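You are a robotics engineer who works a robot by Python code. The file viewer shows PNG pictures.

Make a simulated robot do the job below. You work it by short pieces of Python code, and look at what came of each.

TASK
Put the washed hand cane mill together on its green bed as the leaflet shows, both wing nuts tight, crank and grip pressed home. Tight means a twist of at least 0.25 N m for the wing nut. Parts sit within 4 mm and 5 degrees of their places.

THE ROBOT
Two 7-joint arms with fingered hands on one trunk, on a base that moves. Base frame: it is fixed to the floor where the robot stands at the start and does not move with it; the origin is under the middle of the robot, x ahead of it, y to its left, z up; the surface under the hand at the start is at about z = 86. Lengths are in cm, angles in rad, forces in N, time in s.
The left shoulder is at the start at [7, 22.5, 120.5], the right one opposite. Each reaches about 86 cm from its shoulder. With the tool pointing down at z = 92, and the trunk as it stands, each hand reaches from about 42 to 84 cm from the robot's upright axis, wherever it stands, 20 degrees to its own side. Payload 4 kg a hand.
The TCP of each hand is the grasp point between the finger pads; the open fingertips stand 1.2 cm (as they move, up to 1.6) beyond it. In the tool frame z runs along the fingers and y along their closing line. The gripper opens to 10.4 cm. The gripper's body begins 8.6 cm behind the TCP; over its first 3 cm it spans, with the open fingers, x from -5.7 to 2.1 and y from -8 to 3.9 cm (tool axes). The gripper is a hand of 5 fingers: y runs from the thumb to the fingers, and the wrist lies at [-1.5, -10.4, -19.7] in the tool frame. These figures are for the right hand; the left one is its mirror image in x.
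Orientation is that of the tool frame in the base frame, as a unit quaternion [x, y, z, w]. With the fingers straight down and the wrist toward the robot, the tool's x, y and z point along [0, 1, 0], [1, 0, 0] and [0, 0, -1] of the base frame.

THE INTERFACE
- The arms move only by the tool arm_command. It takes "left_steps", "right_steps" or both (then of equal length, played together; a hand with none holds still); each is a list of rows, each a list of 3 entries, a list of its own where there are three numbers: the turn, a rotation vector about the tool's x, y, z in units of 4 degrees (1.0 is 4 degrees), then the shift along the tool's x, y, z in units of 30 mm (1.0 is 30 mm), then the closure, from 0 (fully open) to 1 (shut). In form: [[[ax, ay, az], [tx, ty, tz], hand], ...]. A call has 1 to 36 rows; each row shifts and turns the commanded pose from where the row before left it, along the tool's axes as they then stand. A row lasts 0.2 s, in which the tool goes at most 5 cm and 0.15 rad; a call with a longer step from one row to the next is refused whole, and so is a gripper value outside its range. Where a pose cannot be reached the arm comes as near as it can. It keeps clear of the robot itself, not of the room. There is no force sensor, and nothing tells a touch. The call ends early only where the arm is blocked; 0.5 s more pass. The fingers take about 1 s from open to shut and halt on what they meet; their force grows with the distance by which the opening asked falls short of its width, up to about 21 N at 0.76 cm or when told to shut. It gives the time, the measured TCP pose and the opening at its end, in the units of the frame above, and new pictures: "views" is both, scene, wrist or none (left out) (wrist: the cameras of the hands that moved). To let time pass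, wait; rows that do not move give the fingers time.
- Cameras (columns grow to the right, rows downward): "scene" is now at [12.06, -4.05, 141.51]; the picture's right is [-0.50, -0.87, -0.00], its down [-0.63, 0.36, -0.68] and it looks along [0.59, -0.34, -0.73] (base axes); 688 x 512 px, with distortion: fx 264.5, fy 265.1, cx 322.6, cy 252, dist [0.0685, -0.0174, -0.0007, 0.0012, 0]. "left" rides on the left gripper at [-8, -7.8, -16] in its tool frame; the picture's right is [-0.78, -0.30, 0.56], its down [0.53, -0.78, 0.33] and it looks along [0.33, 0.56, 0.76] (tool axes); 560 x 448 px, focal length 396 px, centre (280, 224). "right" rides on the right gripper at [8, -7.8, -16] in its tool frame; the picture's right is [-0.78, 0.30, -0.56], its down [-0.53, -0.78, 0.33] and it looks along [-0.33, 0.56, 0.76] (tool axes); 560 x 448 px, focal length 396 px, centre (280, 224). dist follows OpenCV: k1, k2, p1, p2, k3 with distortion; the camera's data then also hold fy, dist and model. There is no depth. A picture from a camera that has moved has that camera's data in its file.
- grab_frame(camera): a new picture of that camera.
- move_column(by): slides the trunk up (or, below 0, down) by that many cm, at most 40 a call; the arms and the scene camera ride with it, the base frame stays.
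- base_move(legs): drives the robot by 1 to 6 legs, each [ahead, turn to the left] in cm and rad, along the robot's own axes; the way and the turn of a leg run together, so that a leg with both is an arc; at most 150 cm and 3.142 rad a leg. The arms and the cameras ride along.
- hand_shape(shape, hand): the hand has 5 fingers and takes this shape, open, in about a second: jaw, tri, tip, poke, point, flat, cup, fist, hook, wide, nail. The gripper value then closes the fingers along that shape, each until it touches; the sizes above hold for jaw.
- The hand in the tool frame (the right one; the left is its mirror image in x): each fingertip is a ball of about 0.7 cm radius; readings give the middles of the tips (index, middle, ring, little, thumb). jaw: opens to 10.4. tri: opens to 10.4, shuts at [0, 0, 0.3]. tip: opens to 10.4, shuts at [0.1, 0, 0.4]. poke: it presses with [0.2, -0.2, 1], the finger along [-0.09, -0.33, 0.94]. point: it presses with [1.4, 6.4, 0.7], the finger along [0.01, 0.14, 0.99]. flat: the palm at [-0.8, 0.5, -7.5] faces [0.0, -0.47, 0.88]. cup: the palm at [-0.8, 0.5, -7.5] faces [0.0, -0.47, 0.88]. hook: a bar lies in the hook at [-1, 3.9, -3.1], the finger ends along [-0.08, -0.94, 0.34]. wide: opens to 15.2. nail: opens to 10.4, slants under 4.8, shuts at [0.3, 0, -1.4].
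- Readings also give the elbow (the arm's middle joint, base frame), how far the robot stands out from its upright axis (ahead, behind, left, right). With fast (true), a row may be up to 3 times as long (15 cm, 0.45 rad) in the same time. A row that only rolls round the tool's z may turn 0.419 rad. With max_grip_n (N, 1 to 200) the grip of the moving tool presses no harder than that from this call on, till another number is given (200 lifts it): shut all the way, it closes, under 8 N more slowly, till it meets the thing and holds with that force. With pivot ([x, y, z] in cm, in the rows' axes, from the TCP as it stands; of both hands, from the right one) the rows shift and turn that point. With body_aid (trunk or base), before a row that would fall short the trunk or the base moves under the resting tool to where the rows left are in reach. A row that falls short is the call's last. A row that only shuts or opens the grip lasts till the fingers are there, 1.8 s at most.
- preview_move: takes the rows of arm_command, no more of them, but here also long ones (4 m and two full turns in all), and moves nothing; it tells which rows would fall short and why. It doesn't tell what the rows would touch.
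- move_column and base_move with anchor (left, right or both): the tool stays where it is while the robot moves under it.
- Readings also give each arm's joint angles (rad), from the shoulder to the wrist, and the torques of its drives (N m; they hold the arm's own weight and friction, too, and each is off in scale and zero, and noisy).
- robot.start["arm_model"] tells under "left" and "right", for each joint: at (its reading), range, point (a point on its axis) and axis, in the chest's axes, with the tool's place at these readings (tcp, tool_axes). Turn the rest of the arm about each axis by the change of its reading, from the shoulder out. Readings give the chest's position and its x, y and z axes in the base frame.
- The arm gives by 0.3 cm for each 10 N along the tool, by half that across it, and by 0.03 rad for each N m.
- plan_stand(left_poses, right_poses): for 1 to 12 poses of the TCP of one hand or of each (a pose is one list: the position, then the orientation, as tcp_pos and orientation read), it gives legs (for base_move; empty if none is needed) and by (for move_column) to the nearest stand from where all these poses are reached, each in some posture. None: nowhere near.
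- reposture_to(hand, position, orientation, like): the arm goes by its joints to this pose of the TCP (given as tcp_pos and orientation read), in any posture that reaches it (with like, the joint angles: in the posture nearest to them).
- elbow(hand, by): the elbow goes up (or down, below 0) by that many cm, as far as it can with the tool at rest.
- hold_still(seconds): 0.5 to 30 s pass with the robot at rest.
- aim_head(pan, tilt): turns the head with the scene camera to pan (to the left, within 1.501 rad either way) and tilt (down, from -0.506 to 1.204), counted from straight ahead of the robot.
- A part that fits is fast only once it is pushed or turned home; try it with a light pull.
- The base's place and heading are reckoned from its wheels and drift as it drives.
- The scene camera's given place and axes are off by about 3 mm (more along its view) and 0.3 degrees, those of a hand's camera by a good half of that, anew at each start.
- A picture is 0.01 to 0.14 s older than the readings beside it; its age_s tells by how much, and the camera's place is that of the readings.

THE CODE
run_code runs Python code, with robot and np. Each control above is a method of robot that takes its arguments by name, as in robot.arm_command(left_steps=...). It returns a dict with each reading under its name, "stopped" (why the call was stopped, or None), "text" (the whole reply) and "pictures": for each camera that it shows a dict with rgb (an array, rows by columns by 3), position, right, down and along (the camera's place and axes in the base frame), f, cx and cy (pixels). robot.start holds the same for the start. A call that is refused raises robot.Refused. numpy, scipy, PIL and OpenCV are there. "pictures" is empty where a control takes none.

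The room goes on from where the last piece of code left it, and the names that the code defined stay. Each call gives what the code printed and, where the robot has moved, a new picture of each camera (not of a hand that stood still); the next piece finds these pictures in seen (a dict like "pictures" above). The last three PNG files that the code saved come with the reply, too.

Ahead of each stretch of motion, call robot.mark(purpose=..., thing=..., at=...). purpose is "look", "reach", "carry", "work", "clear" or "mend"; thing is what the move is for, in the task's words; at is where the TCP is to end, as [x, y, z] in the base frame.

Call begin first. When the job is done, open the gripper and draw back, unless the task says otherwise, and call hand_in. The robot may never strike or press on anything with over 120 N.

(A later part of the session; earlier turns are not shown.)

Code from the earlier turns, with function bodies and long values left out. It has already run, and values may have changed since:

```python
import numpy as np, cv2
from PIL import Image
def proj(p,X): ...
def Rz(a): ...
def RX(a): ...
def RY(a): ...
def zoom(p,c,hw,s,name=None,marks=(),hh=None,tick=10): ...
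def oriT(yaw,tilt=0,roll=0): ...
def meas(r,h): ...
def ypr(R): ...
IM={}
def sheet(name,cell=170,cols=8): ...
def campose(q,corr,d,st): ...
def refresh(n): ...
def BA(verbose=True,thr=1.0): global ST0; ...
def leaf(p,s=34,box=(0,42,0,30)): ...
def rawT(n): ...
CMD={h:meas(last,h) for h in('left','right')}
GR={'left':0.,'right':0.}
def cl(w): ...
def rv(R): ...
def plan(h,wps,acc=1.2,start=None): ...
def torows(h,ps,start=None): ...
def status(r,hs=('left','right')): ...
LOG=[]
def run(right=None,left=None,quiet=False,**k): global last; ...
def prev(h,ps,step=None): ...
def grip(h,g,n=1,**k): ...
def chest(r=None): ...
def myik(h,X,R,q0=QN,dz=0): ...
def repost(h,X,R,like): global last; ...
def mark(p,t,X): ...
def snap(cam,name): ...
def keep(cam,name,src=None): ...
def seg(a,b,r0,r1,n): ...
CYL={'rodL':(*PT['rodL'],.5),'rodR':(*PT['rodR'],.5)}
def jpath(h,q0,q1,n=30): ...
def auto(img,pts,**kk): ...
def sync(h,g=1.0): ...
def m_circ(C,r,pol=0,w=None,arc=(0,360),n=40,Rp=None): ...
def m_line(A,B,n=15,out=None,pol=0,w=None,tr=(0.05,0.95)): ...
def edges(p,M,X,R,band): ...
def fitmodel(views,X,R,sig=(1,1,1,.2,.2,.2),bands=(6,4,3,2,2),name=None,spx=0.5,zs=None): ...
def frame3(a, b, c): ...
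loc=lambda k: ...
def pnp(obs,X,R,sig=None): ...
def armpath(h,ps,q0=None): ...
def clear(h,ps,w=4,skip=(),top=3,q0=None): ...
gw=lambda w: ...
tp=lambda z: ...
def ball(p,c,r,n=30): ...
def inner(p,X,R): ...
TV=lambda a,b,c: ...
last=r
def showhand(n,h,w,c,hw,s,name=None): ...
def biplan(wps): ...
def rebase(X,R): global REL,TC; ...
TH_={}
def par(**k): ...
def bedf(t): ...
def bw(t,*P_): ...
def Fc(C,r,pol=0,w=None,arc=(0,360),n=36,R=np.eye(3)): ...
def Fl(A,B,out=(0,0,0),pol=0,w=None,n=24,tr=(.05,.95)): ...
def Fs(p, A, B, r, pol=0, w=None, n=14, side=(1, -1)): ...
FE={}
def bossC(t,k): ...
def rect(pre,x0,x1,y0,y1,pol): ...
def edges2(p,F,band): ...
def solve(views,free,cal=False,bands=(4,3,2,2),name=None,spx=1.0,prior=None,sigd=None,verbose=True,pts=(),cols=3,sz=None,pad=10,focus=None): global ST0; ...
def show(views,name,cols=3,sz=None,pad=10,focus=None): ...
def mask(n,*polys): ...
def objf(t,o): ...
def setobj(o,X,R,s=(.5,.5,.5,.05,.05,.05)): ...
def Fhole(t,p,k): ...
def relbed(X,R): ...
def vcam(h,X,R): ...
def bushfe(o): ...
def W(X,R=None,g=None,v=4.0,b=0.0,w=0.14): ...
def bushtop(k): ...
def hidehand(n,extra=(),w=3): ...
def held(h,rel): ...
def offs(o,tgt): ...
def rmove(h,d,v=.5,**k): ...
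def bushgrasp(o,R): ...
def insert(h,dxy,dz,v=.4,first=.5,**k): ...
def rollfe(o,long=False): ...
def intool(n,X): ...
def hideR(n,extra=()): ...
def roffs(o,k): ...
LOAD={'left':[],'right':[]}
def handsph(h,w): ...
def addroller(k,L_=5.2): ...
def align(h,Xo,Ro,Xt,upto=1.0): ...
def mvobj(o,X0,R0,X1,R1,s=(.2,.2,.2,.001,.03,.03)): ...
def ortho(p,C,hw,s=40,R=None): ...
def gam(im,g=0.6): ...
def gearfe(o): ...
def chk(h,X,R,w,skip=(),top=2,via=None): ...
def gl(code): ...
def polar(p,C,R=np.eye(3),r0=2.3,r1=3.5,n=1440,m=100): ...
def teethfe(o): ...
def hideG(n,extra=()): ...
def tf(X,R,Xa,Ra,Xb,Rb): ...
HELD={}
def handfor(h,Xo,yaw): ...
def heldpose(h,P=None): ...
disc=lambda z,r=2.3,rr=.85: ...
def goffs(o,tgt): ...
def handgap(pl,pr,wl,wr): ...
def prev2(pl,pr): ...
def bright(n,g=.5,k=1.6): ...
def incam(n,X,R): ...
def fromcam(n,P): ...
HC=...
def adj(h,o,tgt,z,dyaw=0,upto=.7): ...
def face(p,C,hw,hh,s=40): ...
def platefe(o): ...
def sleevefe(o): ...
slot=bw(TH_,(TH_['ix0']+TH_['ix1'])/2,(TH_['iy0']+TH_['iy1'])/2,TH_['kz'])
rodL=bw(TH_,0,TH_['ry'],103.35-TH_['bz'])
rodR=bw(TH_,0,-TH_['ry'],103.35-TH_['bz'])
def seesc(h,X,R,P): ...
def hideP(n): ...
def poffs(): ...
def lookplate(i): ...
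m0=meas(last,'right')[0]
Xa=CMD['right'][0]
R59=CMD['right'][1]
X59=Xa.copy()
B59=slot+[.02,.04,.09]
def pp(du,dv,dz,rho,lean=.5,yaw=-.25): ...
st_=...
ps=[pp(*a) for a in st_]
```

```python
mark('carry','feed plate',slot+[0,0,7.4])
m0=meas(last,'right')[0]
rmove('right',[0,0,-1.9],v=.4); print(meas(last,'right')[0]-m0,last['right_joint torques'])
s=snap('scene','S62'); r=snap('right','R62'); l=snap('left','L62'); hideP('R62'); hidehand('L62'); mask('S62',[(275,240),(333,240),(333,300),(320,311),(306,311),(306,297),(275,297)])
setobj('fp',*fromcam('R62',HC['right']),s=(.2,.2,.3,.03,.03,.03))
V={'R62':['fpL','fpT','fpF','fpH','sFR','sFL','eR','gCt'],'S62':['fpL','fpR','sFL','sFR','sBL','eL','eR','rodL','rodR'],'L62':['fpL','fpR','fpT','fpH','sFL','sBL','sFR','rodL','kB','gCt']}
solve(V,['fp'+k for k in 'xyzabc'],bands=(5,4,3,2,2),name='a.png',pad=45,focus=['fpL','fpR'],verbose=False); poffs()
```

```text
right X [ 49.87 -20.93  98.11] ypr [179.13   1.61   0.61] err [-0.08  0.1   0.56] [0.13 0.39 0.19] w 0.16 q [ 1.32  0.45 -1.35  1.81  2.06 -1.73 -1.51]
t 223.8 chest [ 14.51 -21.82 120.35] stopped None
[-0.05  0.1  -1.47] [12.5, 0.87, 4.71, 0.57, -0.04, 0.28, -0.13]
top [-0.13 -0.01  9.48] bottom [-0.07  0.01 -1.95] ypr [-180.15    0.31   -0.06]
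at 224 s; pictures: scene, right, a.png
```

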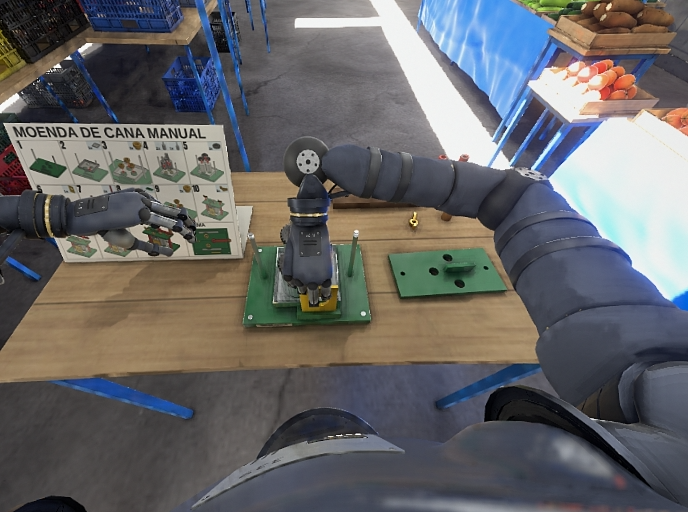

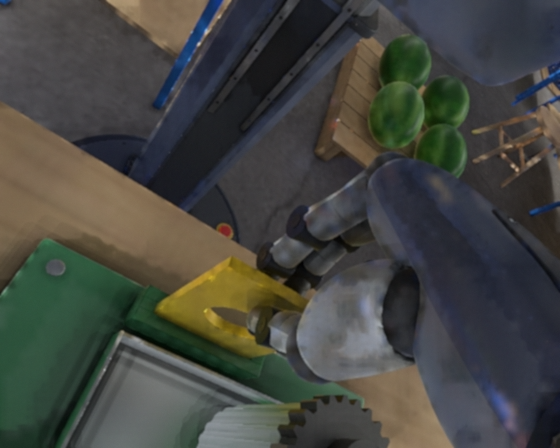

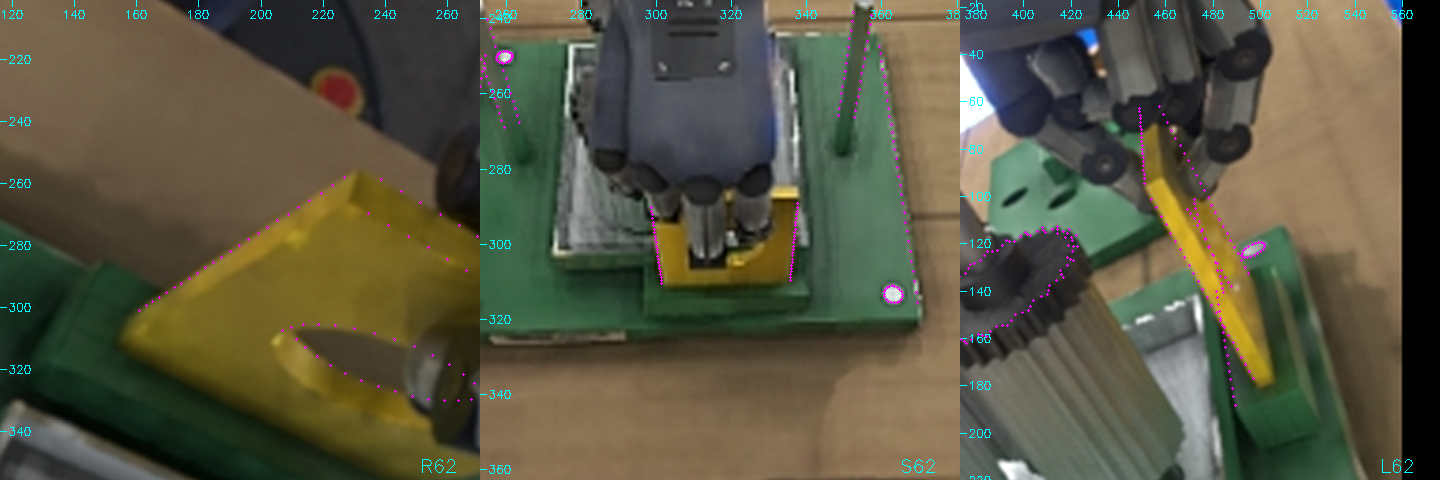

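```python
LOAD['right']=[]
for i,v in enumerate(np.linspace(-3.2,3.2,8)): CYL['feed%d'%i]=(49.93,slot[1]+v,99.65,.35)
Xa,Ra=CMD['right']; GRs=GR['right']; GR['right']=cl(3)
Xs2=objf(TH_,'s2')[0]; Rs=oriT(15,0)
pr=plan('right',[W(Xa+[0,0,5.5],v=2.5,b=2.5),W([56,-42,106],oriT(110),v=4.5,b=8),W(Xs2+[-1,.3,6.5],Rs,cl(4),v=4.5,b=4),W(Xs2+[0,0,2.8],v=2)])
print(len(pr),clear('right',pr,3.3,top=5)); GR['right']=GRs
print(clear('right',[(Xs2-[0,0,2.2],Rs,0)],4,skip=('sl2',),q0=armpath('right',pr)[-1][0]))
q_=armpath('right',pr)[-1][0]
for nm,c in(('rodR',rodR),('rodL',rodL)):
  for y in(45,60,75,90,105,120,140):
    ps=plan('right',[W([c[0],c[1],115],oriT(y),v=5,w=.2),W([c[0],c[1],98.9],v=5)],start=(Xs2,Rs)); A=armpath('right',ps,q_)
    print(nm,y,clear('right',ps[-1:],3.4,skip=(nm,),top=2,q0=A[-1][0])[0],all(a[1] for a in A),A[-5][0].round(2))
```

```text
27 ([('feed2', (1.3, 0, [1, 2, 0])), ('feed3', (1.3, 0, [0, -2, 0])), ('feed4', (1.3, 0, [-1, 2, 0])), ('feed5', (1.4, 0, [-1, 2, 0])), ('feed1', (1.6, 0, [1, 2, 0]))], 'IK ok', [1.43, 1.06, -1.26, 1.09, 1.48, -1.06, -0.09], 'elbow', [47.0, -67.0, 118.0])
([('sl1', (2.9, 0, [1, 3, 0])), ('grip', (6.1, 0, [0, -3, 0])), ('rodR', (30.0, 0, [8, -8, -17]))], 'IK ok', [1.33, 1.05, -1.27, 1.08, 1.49, -0.95, -0.1], 'elbow', [47.0, -67.0, 117.0])
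rodR 45 [('gearR', (1.1, 0, [1, 3, -1])), ('rollR', (1.8, 0, [1, 3, 0]))] True [ 1.57  1.01 -1.22  2.29  1.4  -1.33  0.69]
rodR 60 [('gearR', (0.6, 0, [1, 3, -1])), ('rollR', (1.4, 0, [1, 3, 0]))] True [ 1.54  1.03 -1.2   2.22  1.56 -1.24  0.34]
rodR 75 [('gearR', (0.4, 0, [1, 3, -1])), ('rollR', (1.3, 0, [1, 3, 0]))] True [ 1.5   1.02 -1.17  2.13  1.74 -1.23 -0.01]
rodR 90 [('gearR', (0.6, 0, [1, 3, -1])), ('rollR', (1.4, 0, [1, 3, 0]))] True [ 1.48  0.98 -1.15  2.03  1.89 -1.29 -0.34]
rodR 105 [('gearR', (0.4, 0, [-1, 3, -1])), ('rollR', (1.3, 0, [-1, 3, 0]))] True [ 1.46  0.92 -1.14  1.93  2.01 -1.39 -0.62]
rodR 120 [('gearR', (0.6, 0, [-1, 3, -1])), ('rollR', (1.3, 0, [-1, 3, 0]))] True [ 1.44  0.84 -1.13  1.83  2.09 -1.52 -0.88]
rodR 140 [('shaftR', (0.8, 0, [-4, 2, -8])), ('gearR', (1.2, 0, [-1, 3, -1]))] True [ 1.46  0.73 -1.13  1.7   2.16 -1.72 -1.15]
rodL 45 [('gearF', (2.2, 0, [0, -3, -2])), ('rollF', (2.8, 0, [0, -3, -1]))] True [ 1.63  0.35 -1.36  1.95  1.17 -1.41  1.  ]
rodL 60 [('gearF', (2.0, 0, [0, -3, -2])), ('rollF', (2.6, 0, [0, -3, -1]))] True [ 1.61  0.39 -1.33  1.92  1.29 -1.28  0.68]
rodL 75 [('gearF', (2.1, 0, [0, -3, -2])), ('rollF', (2.7, 0, [0, -3, -1]))] True [ 1.58  0.41 -1.31  1.85  1.45 -1.21  0.33]
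rodL 90 [('gearF', (2.3, 0, [0, -3, -2])), ('gearB', (2.4, 0, [0, -3, -2]))] True [ 1.55  0.4  -1.28  1.76  1.63 -1.21 -0.04]
rodL 105 [('gearB', (2.1, 0, [0, -3, -2])), ('rollB', (2.7, 0, [0, -3, -1]))] True [ 1.53  0.36 -1.25  1.64  1.79 -1.28 -0.38]
rodL 120 [('gearB', (2.0, 0, [0, -3, -2])), ('rollB', (2.6, 0, [0, -3, -1]))] True [ 1.52  0.29 -1.23  1.52  1.92 -1.39 -0.69]
rodL 140 [('gearB', (2.3, 0, [0, -3, -2])), ('rollB', (2.9, 0, [0, -3, -1]))] True [ 1.52  0.19 -1.22  1.34  2.03 -1.59 -1.05]
at 224 s; pictures: none, as the robot has not moved
```

```python
mark('clear','feed plate',Xa+[0,0,5])
run(right=[(Xa+[0,0,.3],Ra,cl(3))],quiet=True)
Xg=Xs2+[0,0,-1.9]+.1*Rs[:,1]
pr=plan('right',[W(Xa+[0,0,5.5],v=2.5,b=2.5),W([56,-42,106],oriT(110),v=4.5,b=8),W(Xg+[-.3,0,7],Rs,cl(4),v=4.5,b=3),W(Xg,v=1.6)])
print(len(pr),clear('right',pr,3.6,top=7)); prev('right',pr)
mark('reach','red sleeve',Xg)
run(right=pr)
s=snap('scene','S63'); r=snap('right','R63'); l=snap('left','L63')
hideR('R63'); solve({'R63':['s2o','s2s','s2l','s1o','s1s','s1l']},[],verbose=True); print(intool('R63',objf(TH_,'s2')[0]))
zoom(s,proj(s,slot+[5,0,5]),70,6,'a.png');
```

```text
29 ([('sl2', (0.6, 28, [0, -2, 0])), ('feed3', (1.4, 0, [0, -2, 0])), ('feed4', (1.4, 0, [-1, 2, 0])), ('feed2', (1.5, 0, [1, 2, 0])), ('feed5', (1.5, 0, [-1, 2, 0])), ('feed1', (1.7, 0, [1, 2, 0])), ('shaftR', (1.9, 0, [-2, -6, -13]))], 'IK ok', [1.35, 1.05, -1.28, 1.08, 1.49, -0.96, -0.1], 'elbow', [47.0, -67.0, 117.0])
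right 29 rows: ['every row is in reach']
right X [ 87.92 -59.38  97.79] ypr [15.28  0.22  0.26] err [ 0.03  0.04 -0.08] [ 0.31 -0.15  0.28] w 3.98 q [ 1.32  1.05 -1.24  1.08  1.48 -0.96 -0.12]
t 231.0 chest [ 14.47 -21.77 120.63] stopped None

   R63 d [-0.01  0.05  0.04] [-0.03 -0.09 -0.04] mad 0.33 s2o:18/24 s2s:31/40 s2l:10/12 s1o:21/24 s1s:39/40 s1l:10/12
[ 0.03 -0.13 -2.02]
at 231 s; pictures: scene, right, a.png
```

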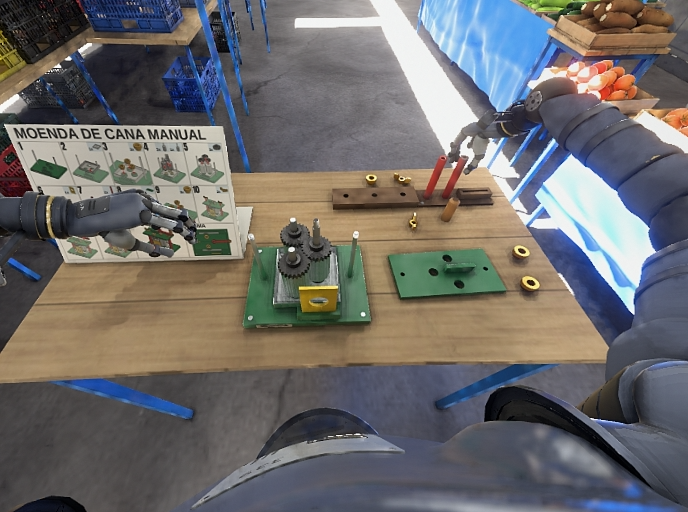

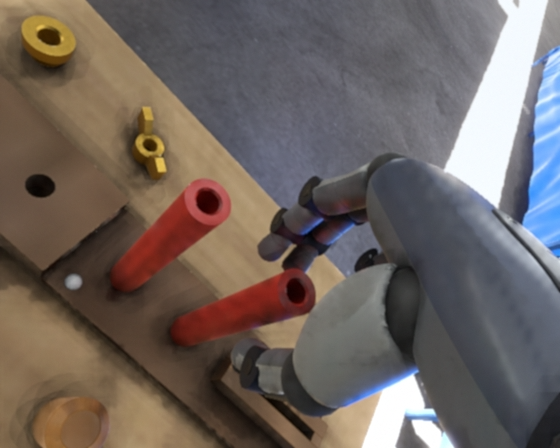

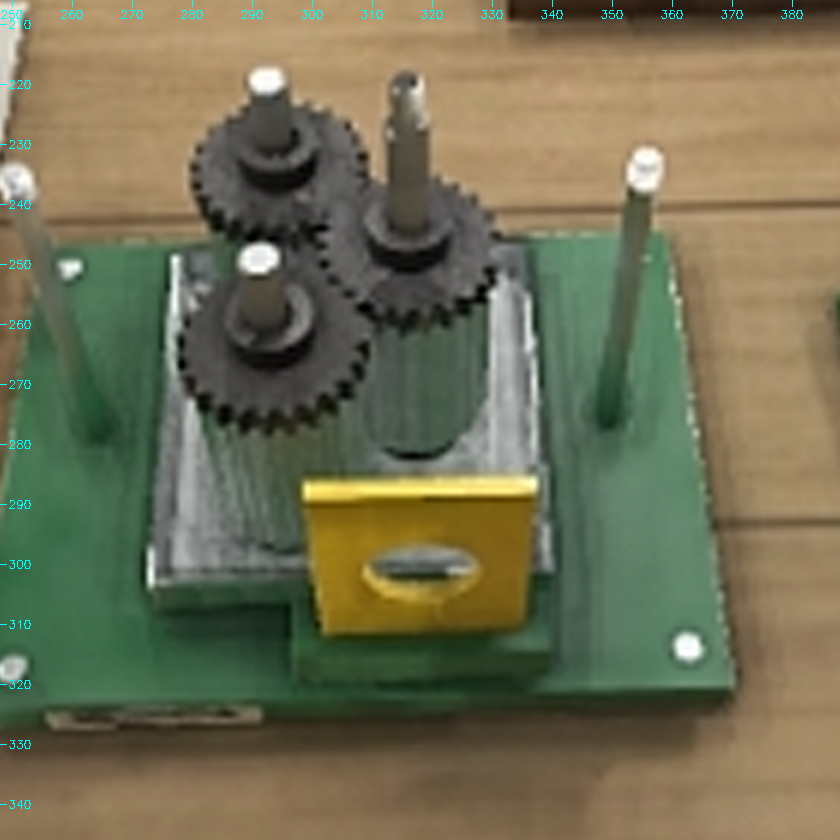

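```python
grip('right',1.0,max_grip_n=10)
mark('carry','red sleeve',[rodL[0],rodL[1],99.2])
Xa=CMD['right'][0]
run(right=plan('right',[W(Xa+[0,0,9],v=1.6)],acc=.5))
s=snap('scene','S64'); r=snap('right','R64'); l=snap('left','L64')
zoom(s,(460,165),60,7,'a.png');
```

```text
right X [ 87.9  -59.41  97.8 ] ypr [15.28  0.22  0.26] err [ 0.01  0.01 -0.07] [ 0.31 -0.15  0.28] w 1.51 q [ 1.32  1.05 -1.24  1.08  1.48 -0.96 -0.12]
t 232.5 chest [ 14.47 -21.78 120.63] stopped None
right X [ 87.9  -59.36 106.9 ] ypr [15.28  0.22  0.26] err [0.01 0.06 0.03] [ 0.31 -0.15  0.28] w 1.44 q [ 1.49  1.04 -1.22  1.06  1.46 -1.15 -0.11]
t 234.3 chest [ 14.46 -21.73 120.7 ] stopped None
at 234 s; pictures: scene, right, a.png
```

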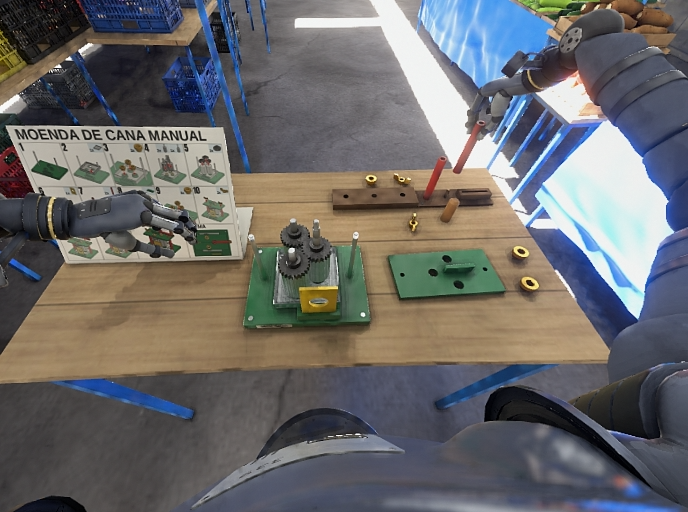

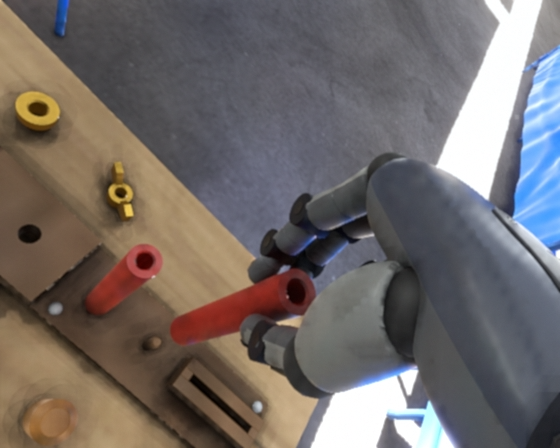

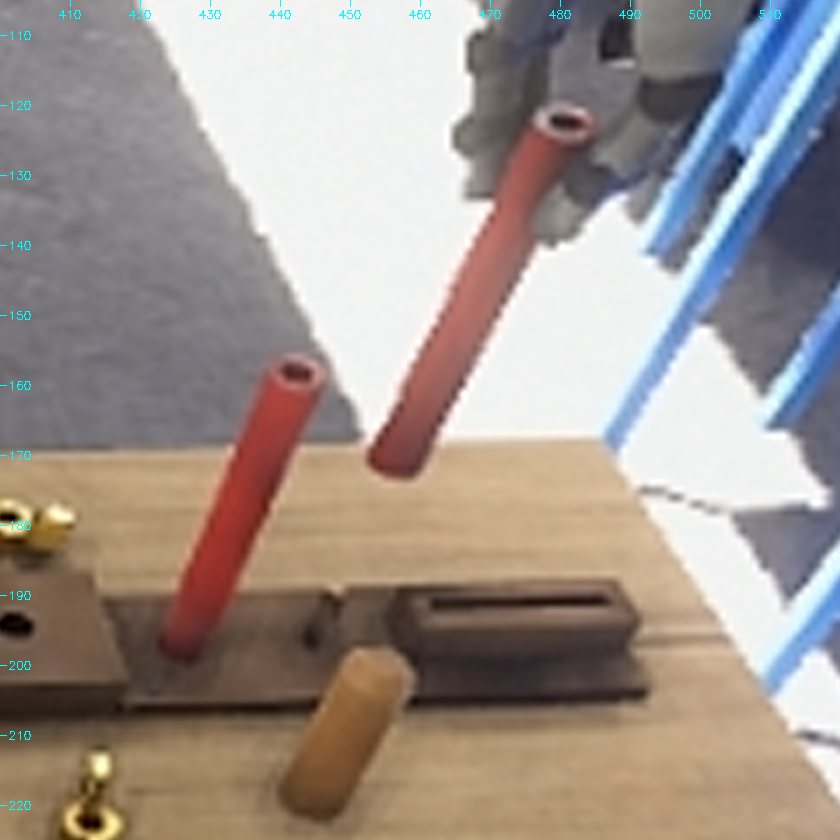

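```python
def hideS(n): mask(n,[(245,262),(262,232),(290,195),(365,160),(395,148),(560,255),(560,448),(435,448),(410,380),(315,402),(280,374),(243,355),(238,325),(250,312),(290,322),(300,318),(318,300),(316,278),(298,266),(270,276),(252,282)])
def fitheld(o,n,X,R=np.eye(3),extra={},name='a.png'):
    hideS(n); setobj(o,X,R,s=(.2,.2,.2,.001,.03,.03)); solve({n:[o+k for k in 'oisl'],**extra},[o+k for k in 'xyzbc'],bands=(5,3,2,2),name=name,focus=[o+'o',o+'l'],pad=20,verbose=False)
    Xo,Ro=objf(TH_,o); HC['right']=incam(n,Xo,Ro); HELD['right']=(intool(n,Xo),IM[n]['tool'][1].T@Ro); print(HELD['right'][0],np.degrees([TH_[o+k] for k in 'bc']))
Xs2=objf(TH_,'s2')[0]; P63=incam('R63',*objf(TH_,'s2'))
fitheld('s2','R64',fromcam('R64',P63)[0],extra={'S64':['s2o','s2s','s2l','s1s','s1o','sFL','sFR','sBL','eR']})
CYL.pop('sl2'); LOAD['right']=seg((0,-.1,-1),(0,-.1,10.3),1.04,1.04,12)
XR,RR_=handfor('right',rodL+[0,0,.7+TH_['SH']],80); print(XR,ypr(RR_))
pr=plan('right',[W([80,-56,113.5],oriT(22),v=3.5,b=4),W([69,-17,118],oriT(70),v=4.5,b=7),W(XR+[.6,0,1.8],RR_,v=3,b=1.5),W(XR,v=1)],acc=.8)
print(len(pr),clear('right',pr,1.5,top=6)); print(min(handgap([(*CMD['left'],0)],pr,3.6,1.5))); prev('right',pr)
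```

```text
[ 0.08  0.02 -1.99] [-0.17  0.2 ]
[ 59.43  -8.25 115.34] [80.    0.01  0.12]
21 ([('rodL', (0.7, 20, [0, 0, 10])), ('sl1', (3.0, 1, [0, 0, 9])), ('shaftB', (3.7, 15, [0, 0, 10])), ('hubB', (5.9, 15, [0, 0, 10])), ('grip', (6.5, 1, [0, 0, 10])), ('gearF', (6.7, 20, [0, 0, 10]))], 'IK ok', [1.65, 0.38, -1.22, 1.76, 1.61, -1.29, 0.19], 'elbow', [58.0, -48.0, 124.0])
8.3
right 21 rows: ['every row is in reach']
at 234 s; pictures: scene, a.png
```

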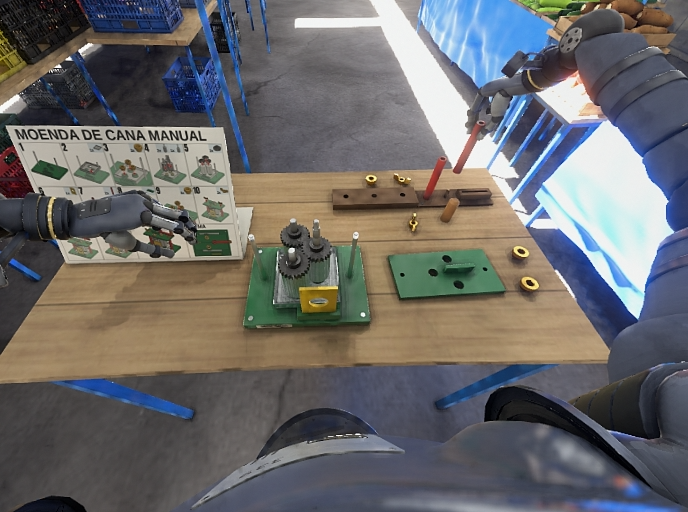

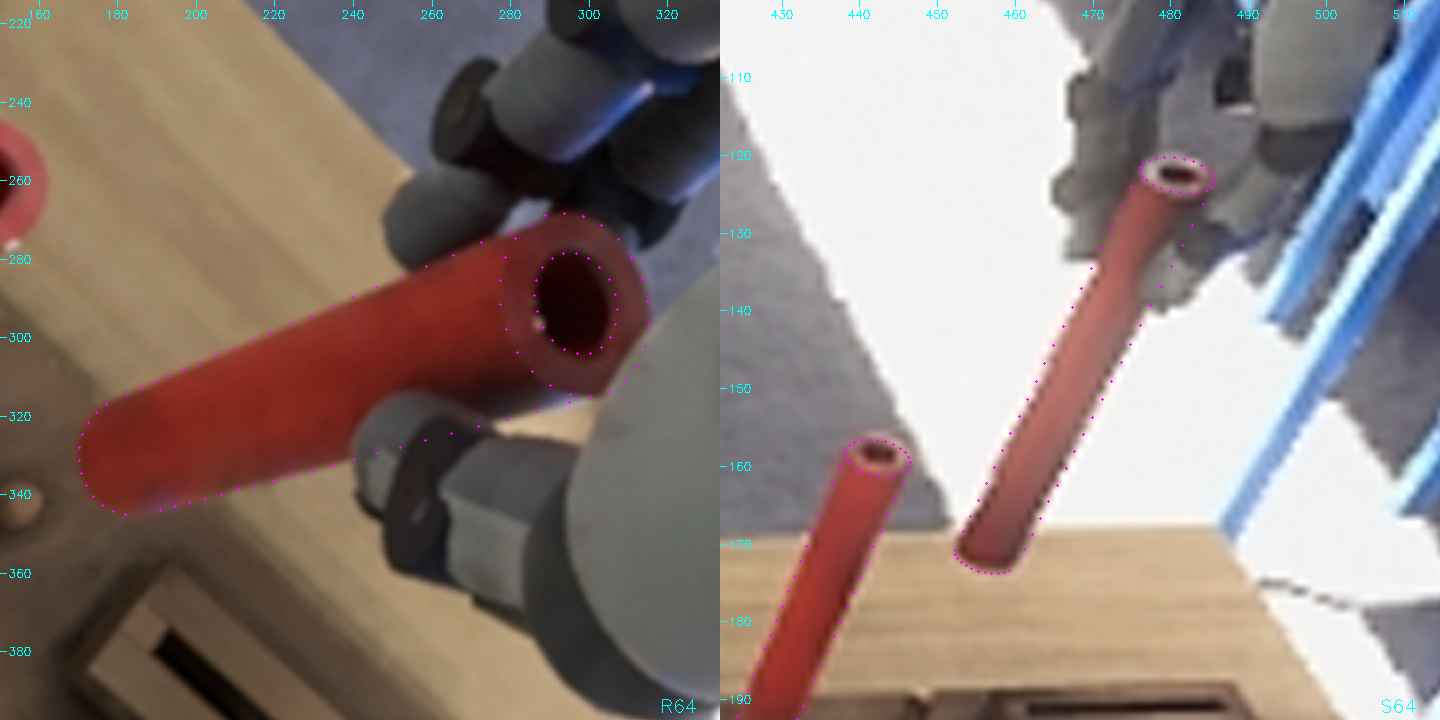

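```python
run(right=pr)
s=snap('scene','S65'); r=snap('right','R65'); l=snap('left','L65')
Image.fromarray(np.hstack([zoom(s,proj(s,rodL),30,8),zoom(l,proj(l,rodL),40,6),zoom(r,proj(r,rodL),40,6)])).save('a.png')
```

```text
right X [ 59.38  -8.33 115.6 ] ypr [79.9  -0.07  0.22] err [-0.04 -0.08  0.26] [-0.05  0.12 -0.1 ] w 1.41 q [ 1.67  0.38 -1.23  1.76  1.62 -1.28  0.19]
t 238.9 chest [ 14.49 -21.77 120.31] stopped None
at 239 s; pictures: scene, right, a.png
```

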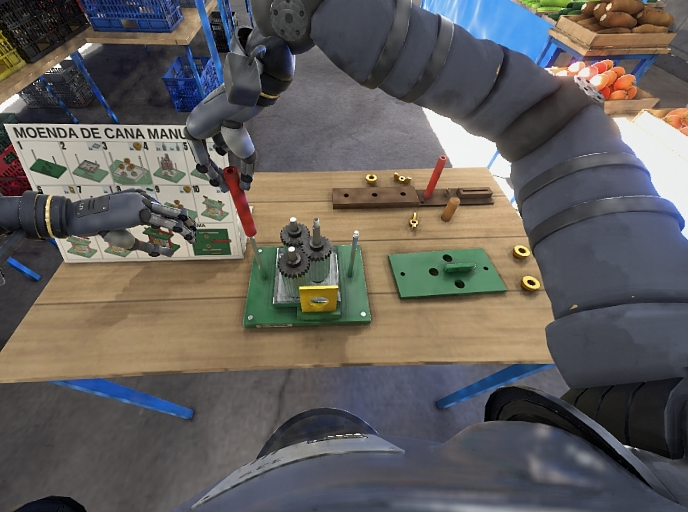

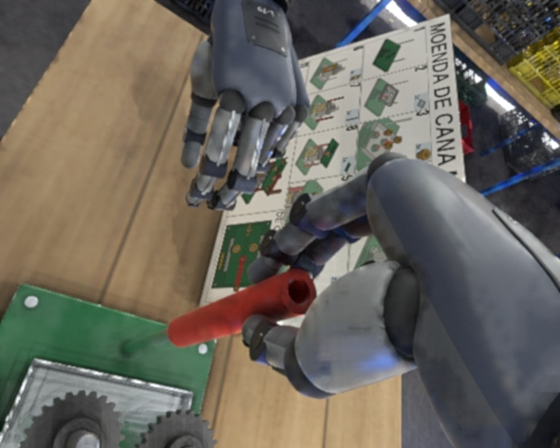

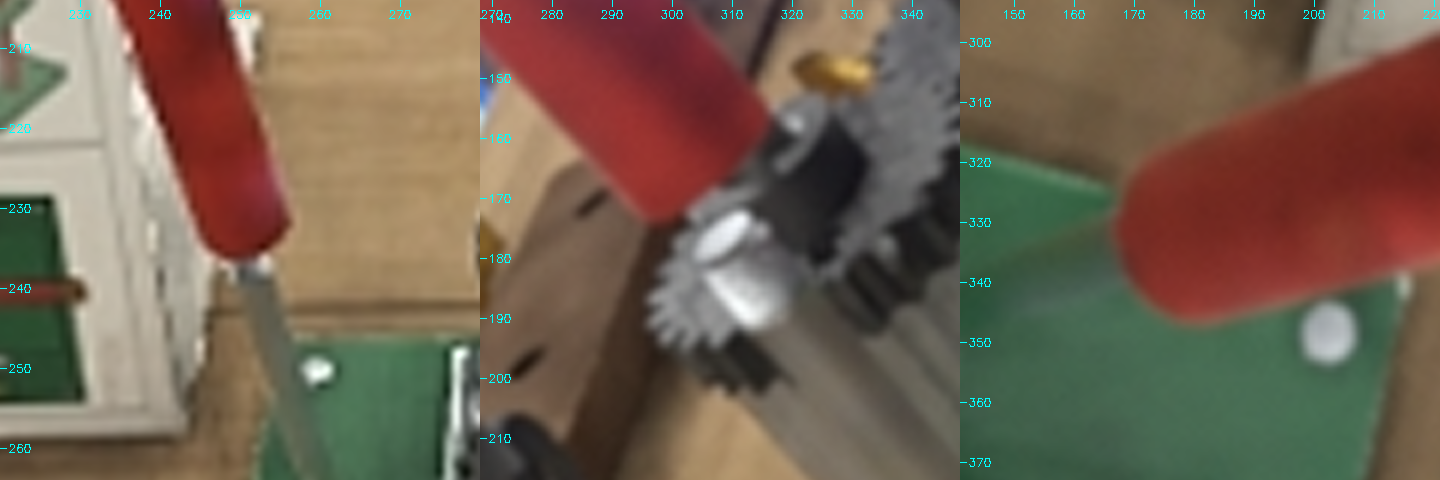

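```python
par(Te=(.45,.05))
def rodfe(o):
    def C(t,z): X,R=objf(t,o); return X+R[:,2]*z,R
    FE[o+'e']=lambda t,p:Fc(C(t,0)[0],t['Te'],0,R=C(t,0)[1],n=16)
    FE[o+'s']=lambda t,p:Fs(p,C(t,-1.5)[0],C(t,-9)[0],t['rr'],n=14)
for o,X in(('tL',rodL),('tR',rodR)): rodfe(o); setobj(o,X,np.eye(3),s=(.1,.1,.2,.001,.001,.001))
def looksleeve(i,o,t,name='a.png',rodtop=True):
    R_,L_,S_=['%s%d'%(a,i) for a in 'RLS']; hideS(R_); hidehand(L_)
    setobj(o,*fromcam(R_,HC['right']),s=(.2,.2,.2,.001,.03,.03))
    V={R_:[o+k for k in 'oisl']+['sFL','sBL','sFR','sBR','eL','eR','gCt','gAt'],S_:[o+'s',o+'l',o+'o',t+'s','sFL','sFR','sBL','eL','eR','gCt','gBt'],L_:[o+'s',o+'l',t+'s','sFL','sBL','sFR','gCt']+([t+'e'] if rodtop else [])}
    solve(V,[o+k for k in 'xyzbc']+([t+k for k in 'xyz']+['Te'] if rodtop else []),bands=(5,3,2,2),name=name,focus=[o+'l',t+'e'],pad=35)
    X,R=objf(TH_,o); T=objf(TH_,t)[0]; print('top',X-T,'bottom',X-R[:,2]*TH_['SH']-T,'tilt',np.degrees([TH_[o+'b'],TH_[o+'c']]))
setobj('gA',[63.08,-15.97,100.66],Rz(TH_['gAa']),s=(.05,.05,.1,.03,.005,.005))
looksleeve(65,'s2','tL')
```

```text
s2x=59.315(0.030) s2y=-8.292(0.027) s2z=117.588(0.032) s2b=0.022(0.002) s2c=0.007(0.002) tLx=59.360(0.031) tLy=-8.184(0.037) tLz=103.464(0.033) Te=0.422(0.027)
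   R65 d [-0.01  0.11 -0.07] [0.08 0.03 0.07] mad 0.30 s2o:13/24 s2i:9/20 s2s:26/40 s2l:12/12 sFL:20/20 sBL:20/20 sFR:0/20 sBR:0/20 eL:22/30 eR:0/30 gCt:37/96 gAt:31/96
   S65 d [-0.01 -0.02 -0.03] [-0.02 -0.02  0.02] mad 0.23 s2s:36/40 s2l:12/12 s2o:15/24 tLs:25/28 sFL:20/20 sFR:20/20 sBL:19/20 eL:29/30 eR:25/30 gCt:55/96 gBt:60/96
   L65 d [-0.05 -0.05  0.12] [-0.03  0.08 -0.04] mad 0.32 s2s:23/40 s2l:7/12 tLs:24/28 sFL:20/20 sBL:20/20 sFR:18/20 gCt:67/96 tLe:16/16
top [-0.05 -0.11 14.12] bottom [-0.25 -0.33  0.84] tilt [1.23 0.4 ]
at 239 s; pictures: a.png
```

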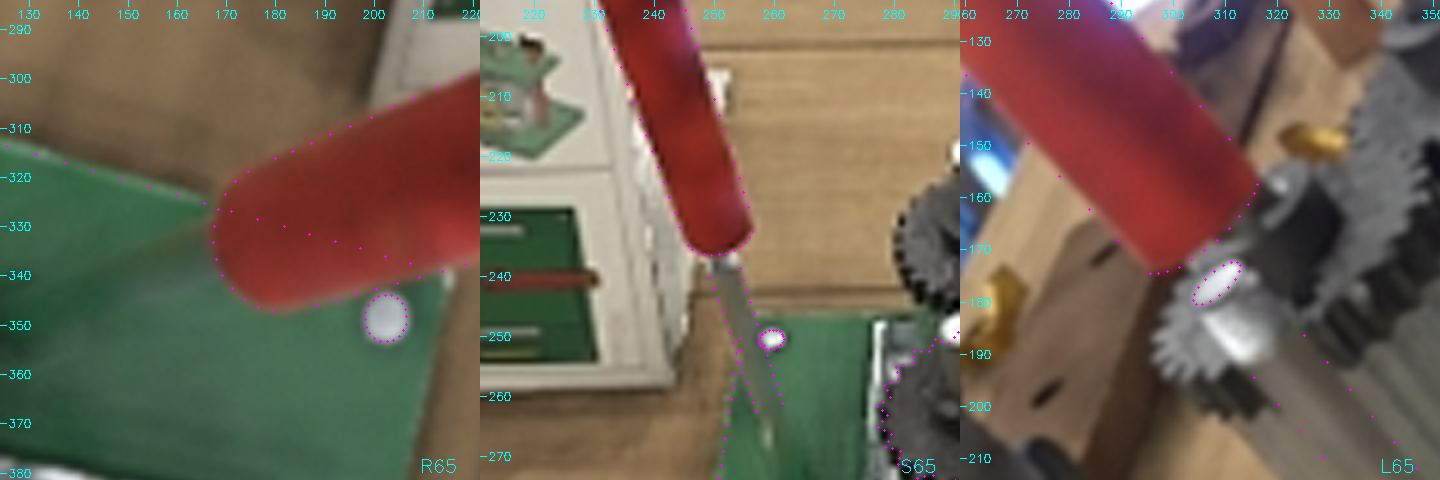

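```python
T_=objf(TH_,'tL')[0]; HC['right']=incam('R65',*objf(TH_,'s2'))
X1,R1=adj('right','s2',T_[:2],TH_['SH'],0,upto=1)
run(right=plan('right',[W(X1+[0,0,-.6],R1,v=.3,w=.02)]))
s=snap('scene','S66'); r=snap('right','R66'); l=snap('left','L66'); looksleeve(66,'s2','tL')
```

```text
right X [ 59.33  -8.11 114.75] ypr [80.02  1.19 -0.35] err [-0.18 -0.01  0.  ] [0.14 0.22 0.01] w 1.3 q [ 1.66  0.4  -1.24  1.78  1.59 -1.26  0.2 ]
t 239.8 chest [ 14.48 -21.77 120.31] stopped None
s2x=59.303(0.029) s2y=-8.280(0.026) s2z=116.918(0.029) s2b=-0.018(0.002) s2c=0.007(0.002) tLx=59.352(0.031) tLy=-8.196(0.036) tLz=103.311(0.047) Te=0.426(0.043)
   R66 d [ 0.01  0.06 -0.02] [ 0.09 -0.02  0.09] mad 0.29 s2o:16/24 s2i:6/20 s2s:27/40 s2l:12/12 sFL:15/20 sBL:20/20 sFR:0/20 sBR:0/20 eL:23/30 eR:0/30 gCt:42/96 gAt:20/96
   S66 d [-0.01 -0.02 -0.04] [-0.01 -0.02  0.01] mad 0.24 s2s:36/40 s2l:12/12 s2o:14/24 tLs:25/28 sFL:20/20 sFR:20/20 sBL:17/20 eL:29/30 eR:26/30 gCt:60/96 gBt:61/96
   L66 d [-0.05 -0.05  0.1 ] [-0.04  0.07 -0.05] mad 0.34 s2s:27/40 s2l:11/12 tLs:21/28 sFL:20/20 sBL:20/20 sFR:18/20 gCt:64/96 tLe:7/16
top [-0.05 -0.08 13.61] bottom [-0.03  0.18  0.33] tilt [-1.06  0.4 ]
at 240 s; pictures: scene, right, a.png
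```

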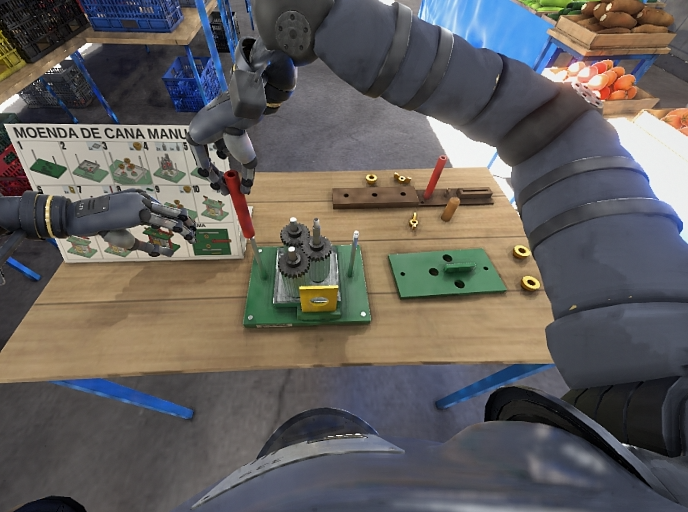

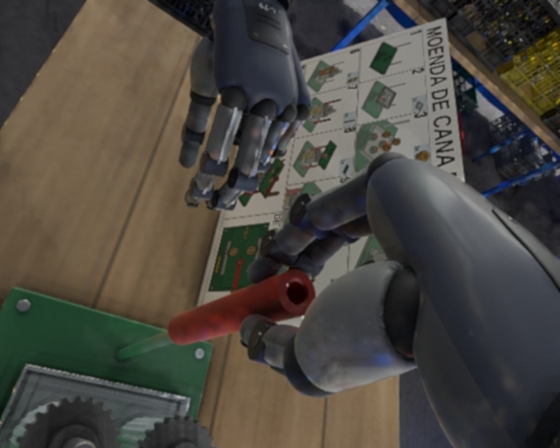

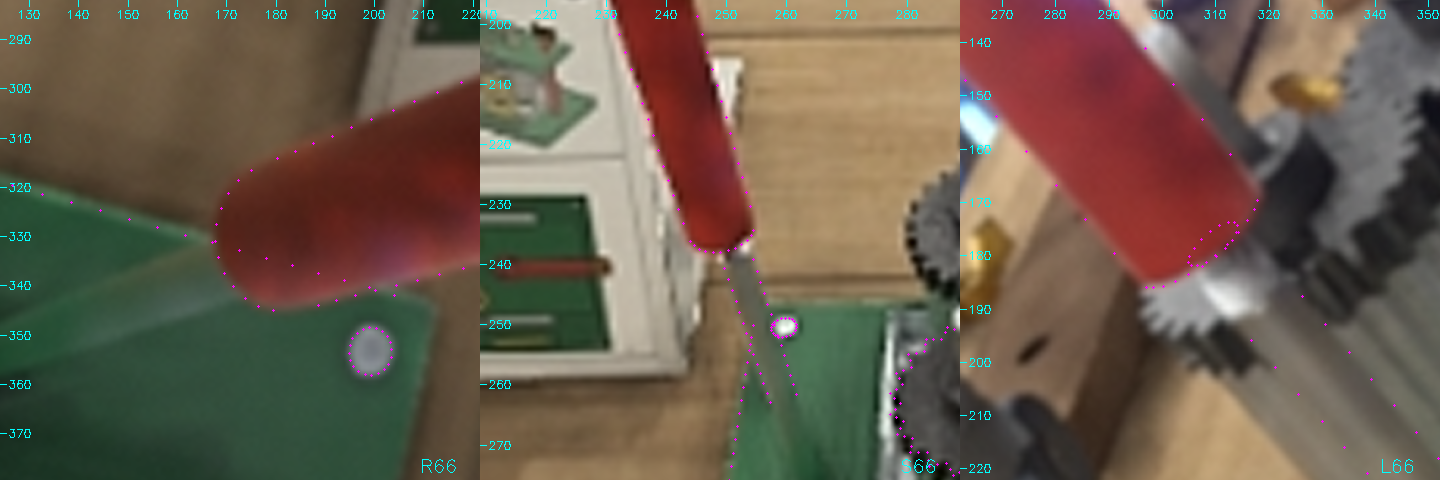

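```python
setobj('tL',T_,np.eye(3),s=(.05,.05,.05,.001,.001,.001)); HC['right']=incam('R66',*objf(TH_,'s2'))
m0=meas(last,'right')[0]; Xa=CMD['right'][0]
run(right=plan('right',[W(Xa+[.03,-.16,-.05],v=.15),W(Xa+[.03,-.16,-.9],v=.3)]))
print(meas(last,'right')[0]-m0,last['right_joint torques'],LOG[-2]['right_joint torques'])
s=snap('scene','S67'); r=snap('right','R67'); l=snap('left','L67'); looksleeve(67,'s2','tL',rodtop=False)
```

```text
right X [ 59.65  -8.26 113.87] ypr [79.87  1.33 -0.43] err [0.11 0.01 0.02] [ 0.27  0.13 -0.13] w 1.3 q [ 1.64  0.4  -1.24  1.79  1.58 -1.24  0.2 ]
t 241.1 chest [ 14.47 -21.78 120.31] stopped None
[ 0.32 -0.14 -0.88] [15.84, -0.03, 8.57, -1.3, 0.03, 0.72, -0.01] [16.14, 0.94, 8.43, -1.06, -0.13, 0.87, 0.06]
s2x=59.402(0.027) s2y=-8.410(0.025) s2z=116.017(0.029) s2b=-0.021(0.002) s2c=0.009(0.002)
   R67 d [ 0.1   0.   -0.06] [ 0.   -0.01  0.04] mad 0.28 s2o:14/24 s2i:8/20 s2s:22/40 s2l:12/12 sFL:20/20 sBL:20/20 sFR:0/20 sBR:0/20 eL:23/30 eR:0/30 gCt:35/96 gAt:22/96
   S67 d [-0.01 -0.01 -0.01] [-0.02 -0.02  0.02] mad 0.21 s2s:34/40 s2l:12/12 s2o:10/24 tLs:26/28 sFL:20/20 sFR:20/20 sBL:19/20 eL:29/30 eR:28/30 gCt:55/96 gBt:62/96
   L67 d [-0.05 -0.05  0.11] [-0.04  0.07 -0.06] mad 0.33 s2s:25/40 s2l:11/12 tLs:22/28 sFL:20/20 sBL:20/20 sFR:18/20 gCt:66/96
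top [ 0.04 -0.23 12.55] bottom [ 0.05  0.07 -0.73] tilt [-1.18  0.53]
at 241 s; pictures: scene, right, a.png
```

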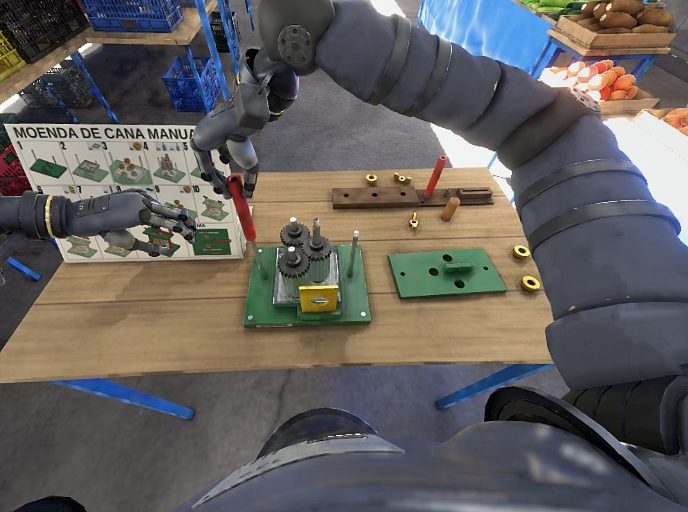

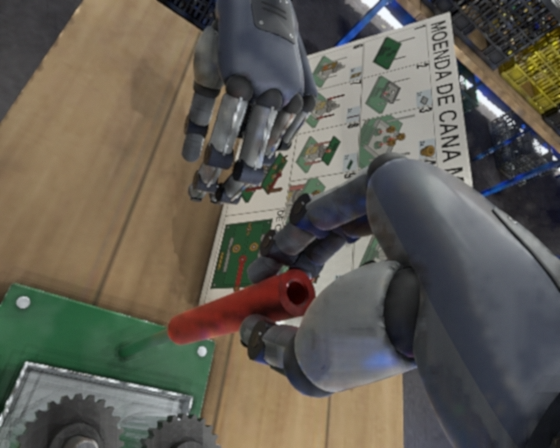

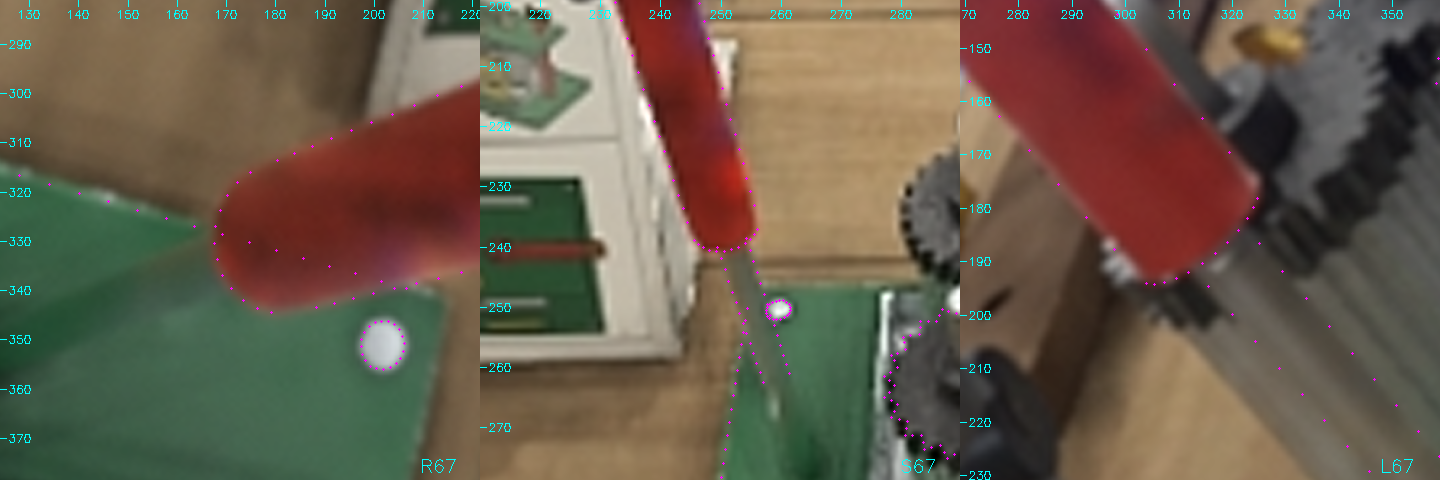

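```python
HC['right']=incam('R67',*objf(TH_,'s2'))
X1,R1=adj('right','s2',T_[:2],TH_['SH'],0,upto=.8); dz=TH_['s2z']-TH_['SH']-TH_['bz']; print(dz)
m0=meas(last,'right')[0]
pr=plan('right',[W(X1+[0,0,-1.5],R1,v=.5,w=.02),W(X1+[0,0,-dz+1],v=1.8),W(X1+[0,0,-dz+.05],v=.5)],acc=.5); print(clear('right',pr,1.4,skip=('rodL',)))
run(right=pr)
print(meas(last,'right')[0]-m0,last['right_joint torques'])
s=snap('scene','S68'); r=snap('right','R68'); l=snap('left','L68'); looksleeve(68,'s2','tL',rodtop=False); print(TH_['s2z'],TH_['s2z']-TH_['SH']-TH_['bz'])
```

```text
14.917923203649693
([('gearF', (3.1, 13, [0, -2, -2])), ('gearB', (3.3, 13, [0, -2, -2])), ('rollF', (3.8, 13, [0, -2, -1]))], 'IK ok', [1.4, 0.43, -1.43, 1.86, 1.31, -1.05, 0.21], 'elbow', [57.0, -50.0, 115.0])
right X [59.29 -8.1  99.1 ] ypr [80.01  0.28 -0.51] err [-0.2   0.04  0.12] [0.25 0.2  0.  ] w 1.29 q [ 1.4   0.44 -1.43  1.87  1.3  -1.04  0.21]
t 244.3 chest [ 14.46 -21.67 120.83] stopped None
[ -0.36   0.16 -14.77] [15.38, 0.37, 8.41, 0.51, -0.16, 0.84, 0.03]
s2x=59.215(0.026) s2y=-8.181(0.022) s2z=101.191(0.041) s2b=-0.006(0.003) s2c=-0.001(0.002)
   R68 d [ 0.15  0.08 -0.02] [ 0.05 -0.1   0.06] mad 0.49 s2o:17/24 s2i:4/20 s2s:18/40 s2l:12/12 sFL:20/20 sBL:0/20 sFR:0/20 sBR:0/20 eL:21/30 eR:0/30 gCt:16/96 gAt:1/96
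   S68 d [-0.   -0.01 -0.03] [-0.03 -0.02 -0.  ] mad 0.30 s2s:32/40 s2l:10/12 s2o:18/24 tLs:5/28 sFL:20/20 sFR:20/20 sBL:5/20 eL:24/30 eR:28/30 gCt:64/96 gBt:64/96
   L68 d [-0.03 -0.06  0.11] [-0.02  0.08 -0.04] mad 0.39 s2s:29/40 s2l:11/12 tLs:7/28 sFL:16/20 sBL:20/20 sFR:16/20 gCt:68/96
top [-0.15  0.   -2.27] bottom [ -0.1    0.08 -15.56] tilt [-0.37 -0.04]
101.19087489844158 0.09208282930784151
at 244 s; pictures: scene, right, a.png
```

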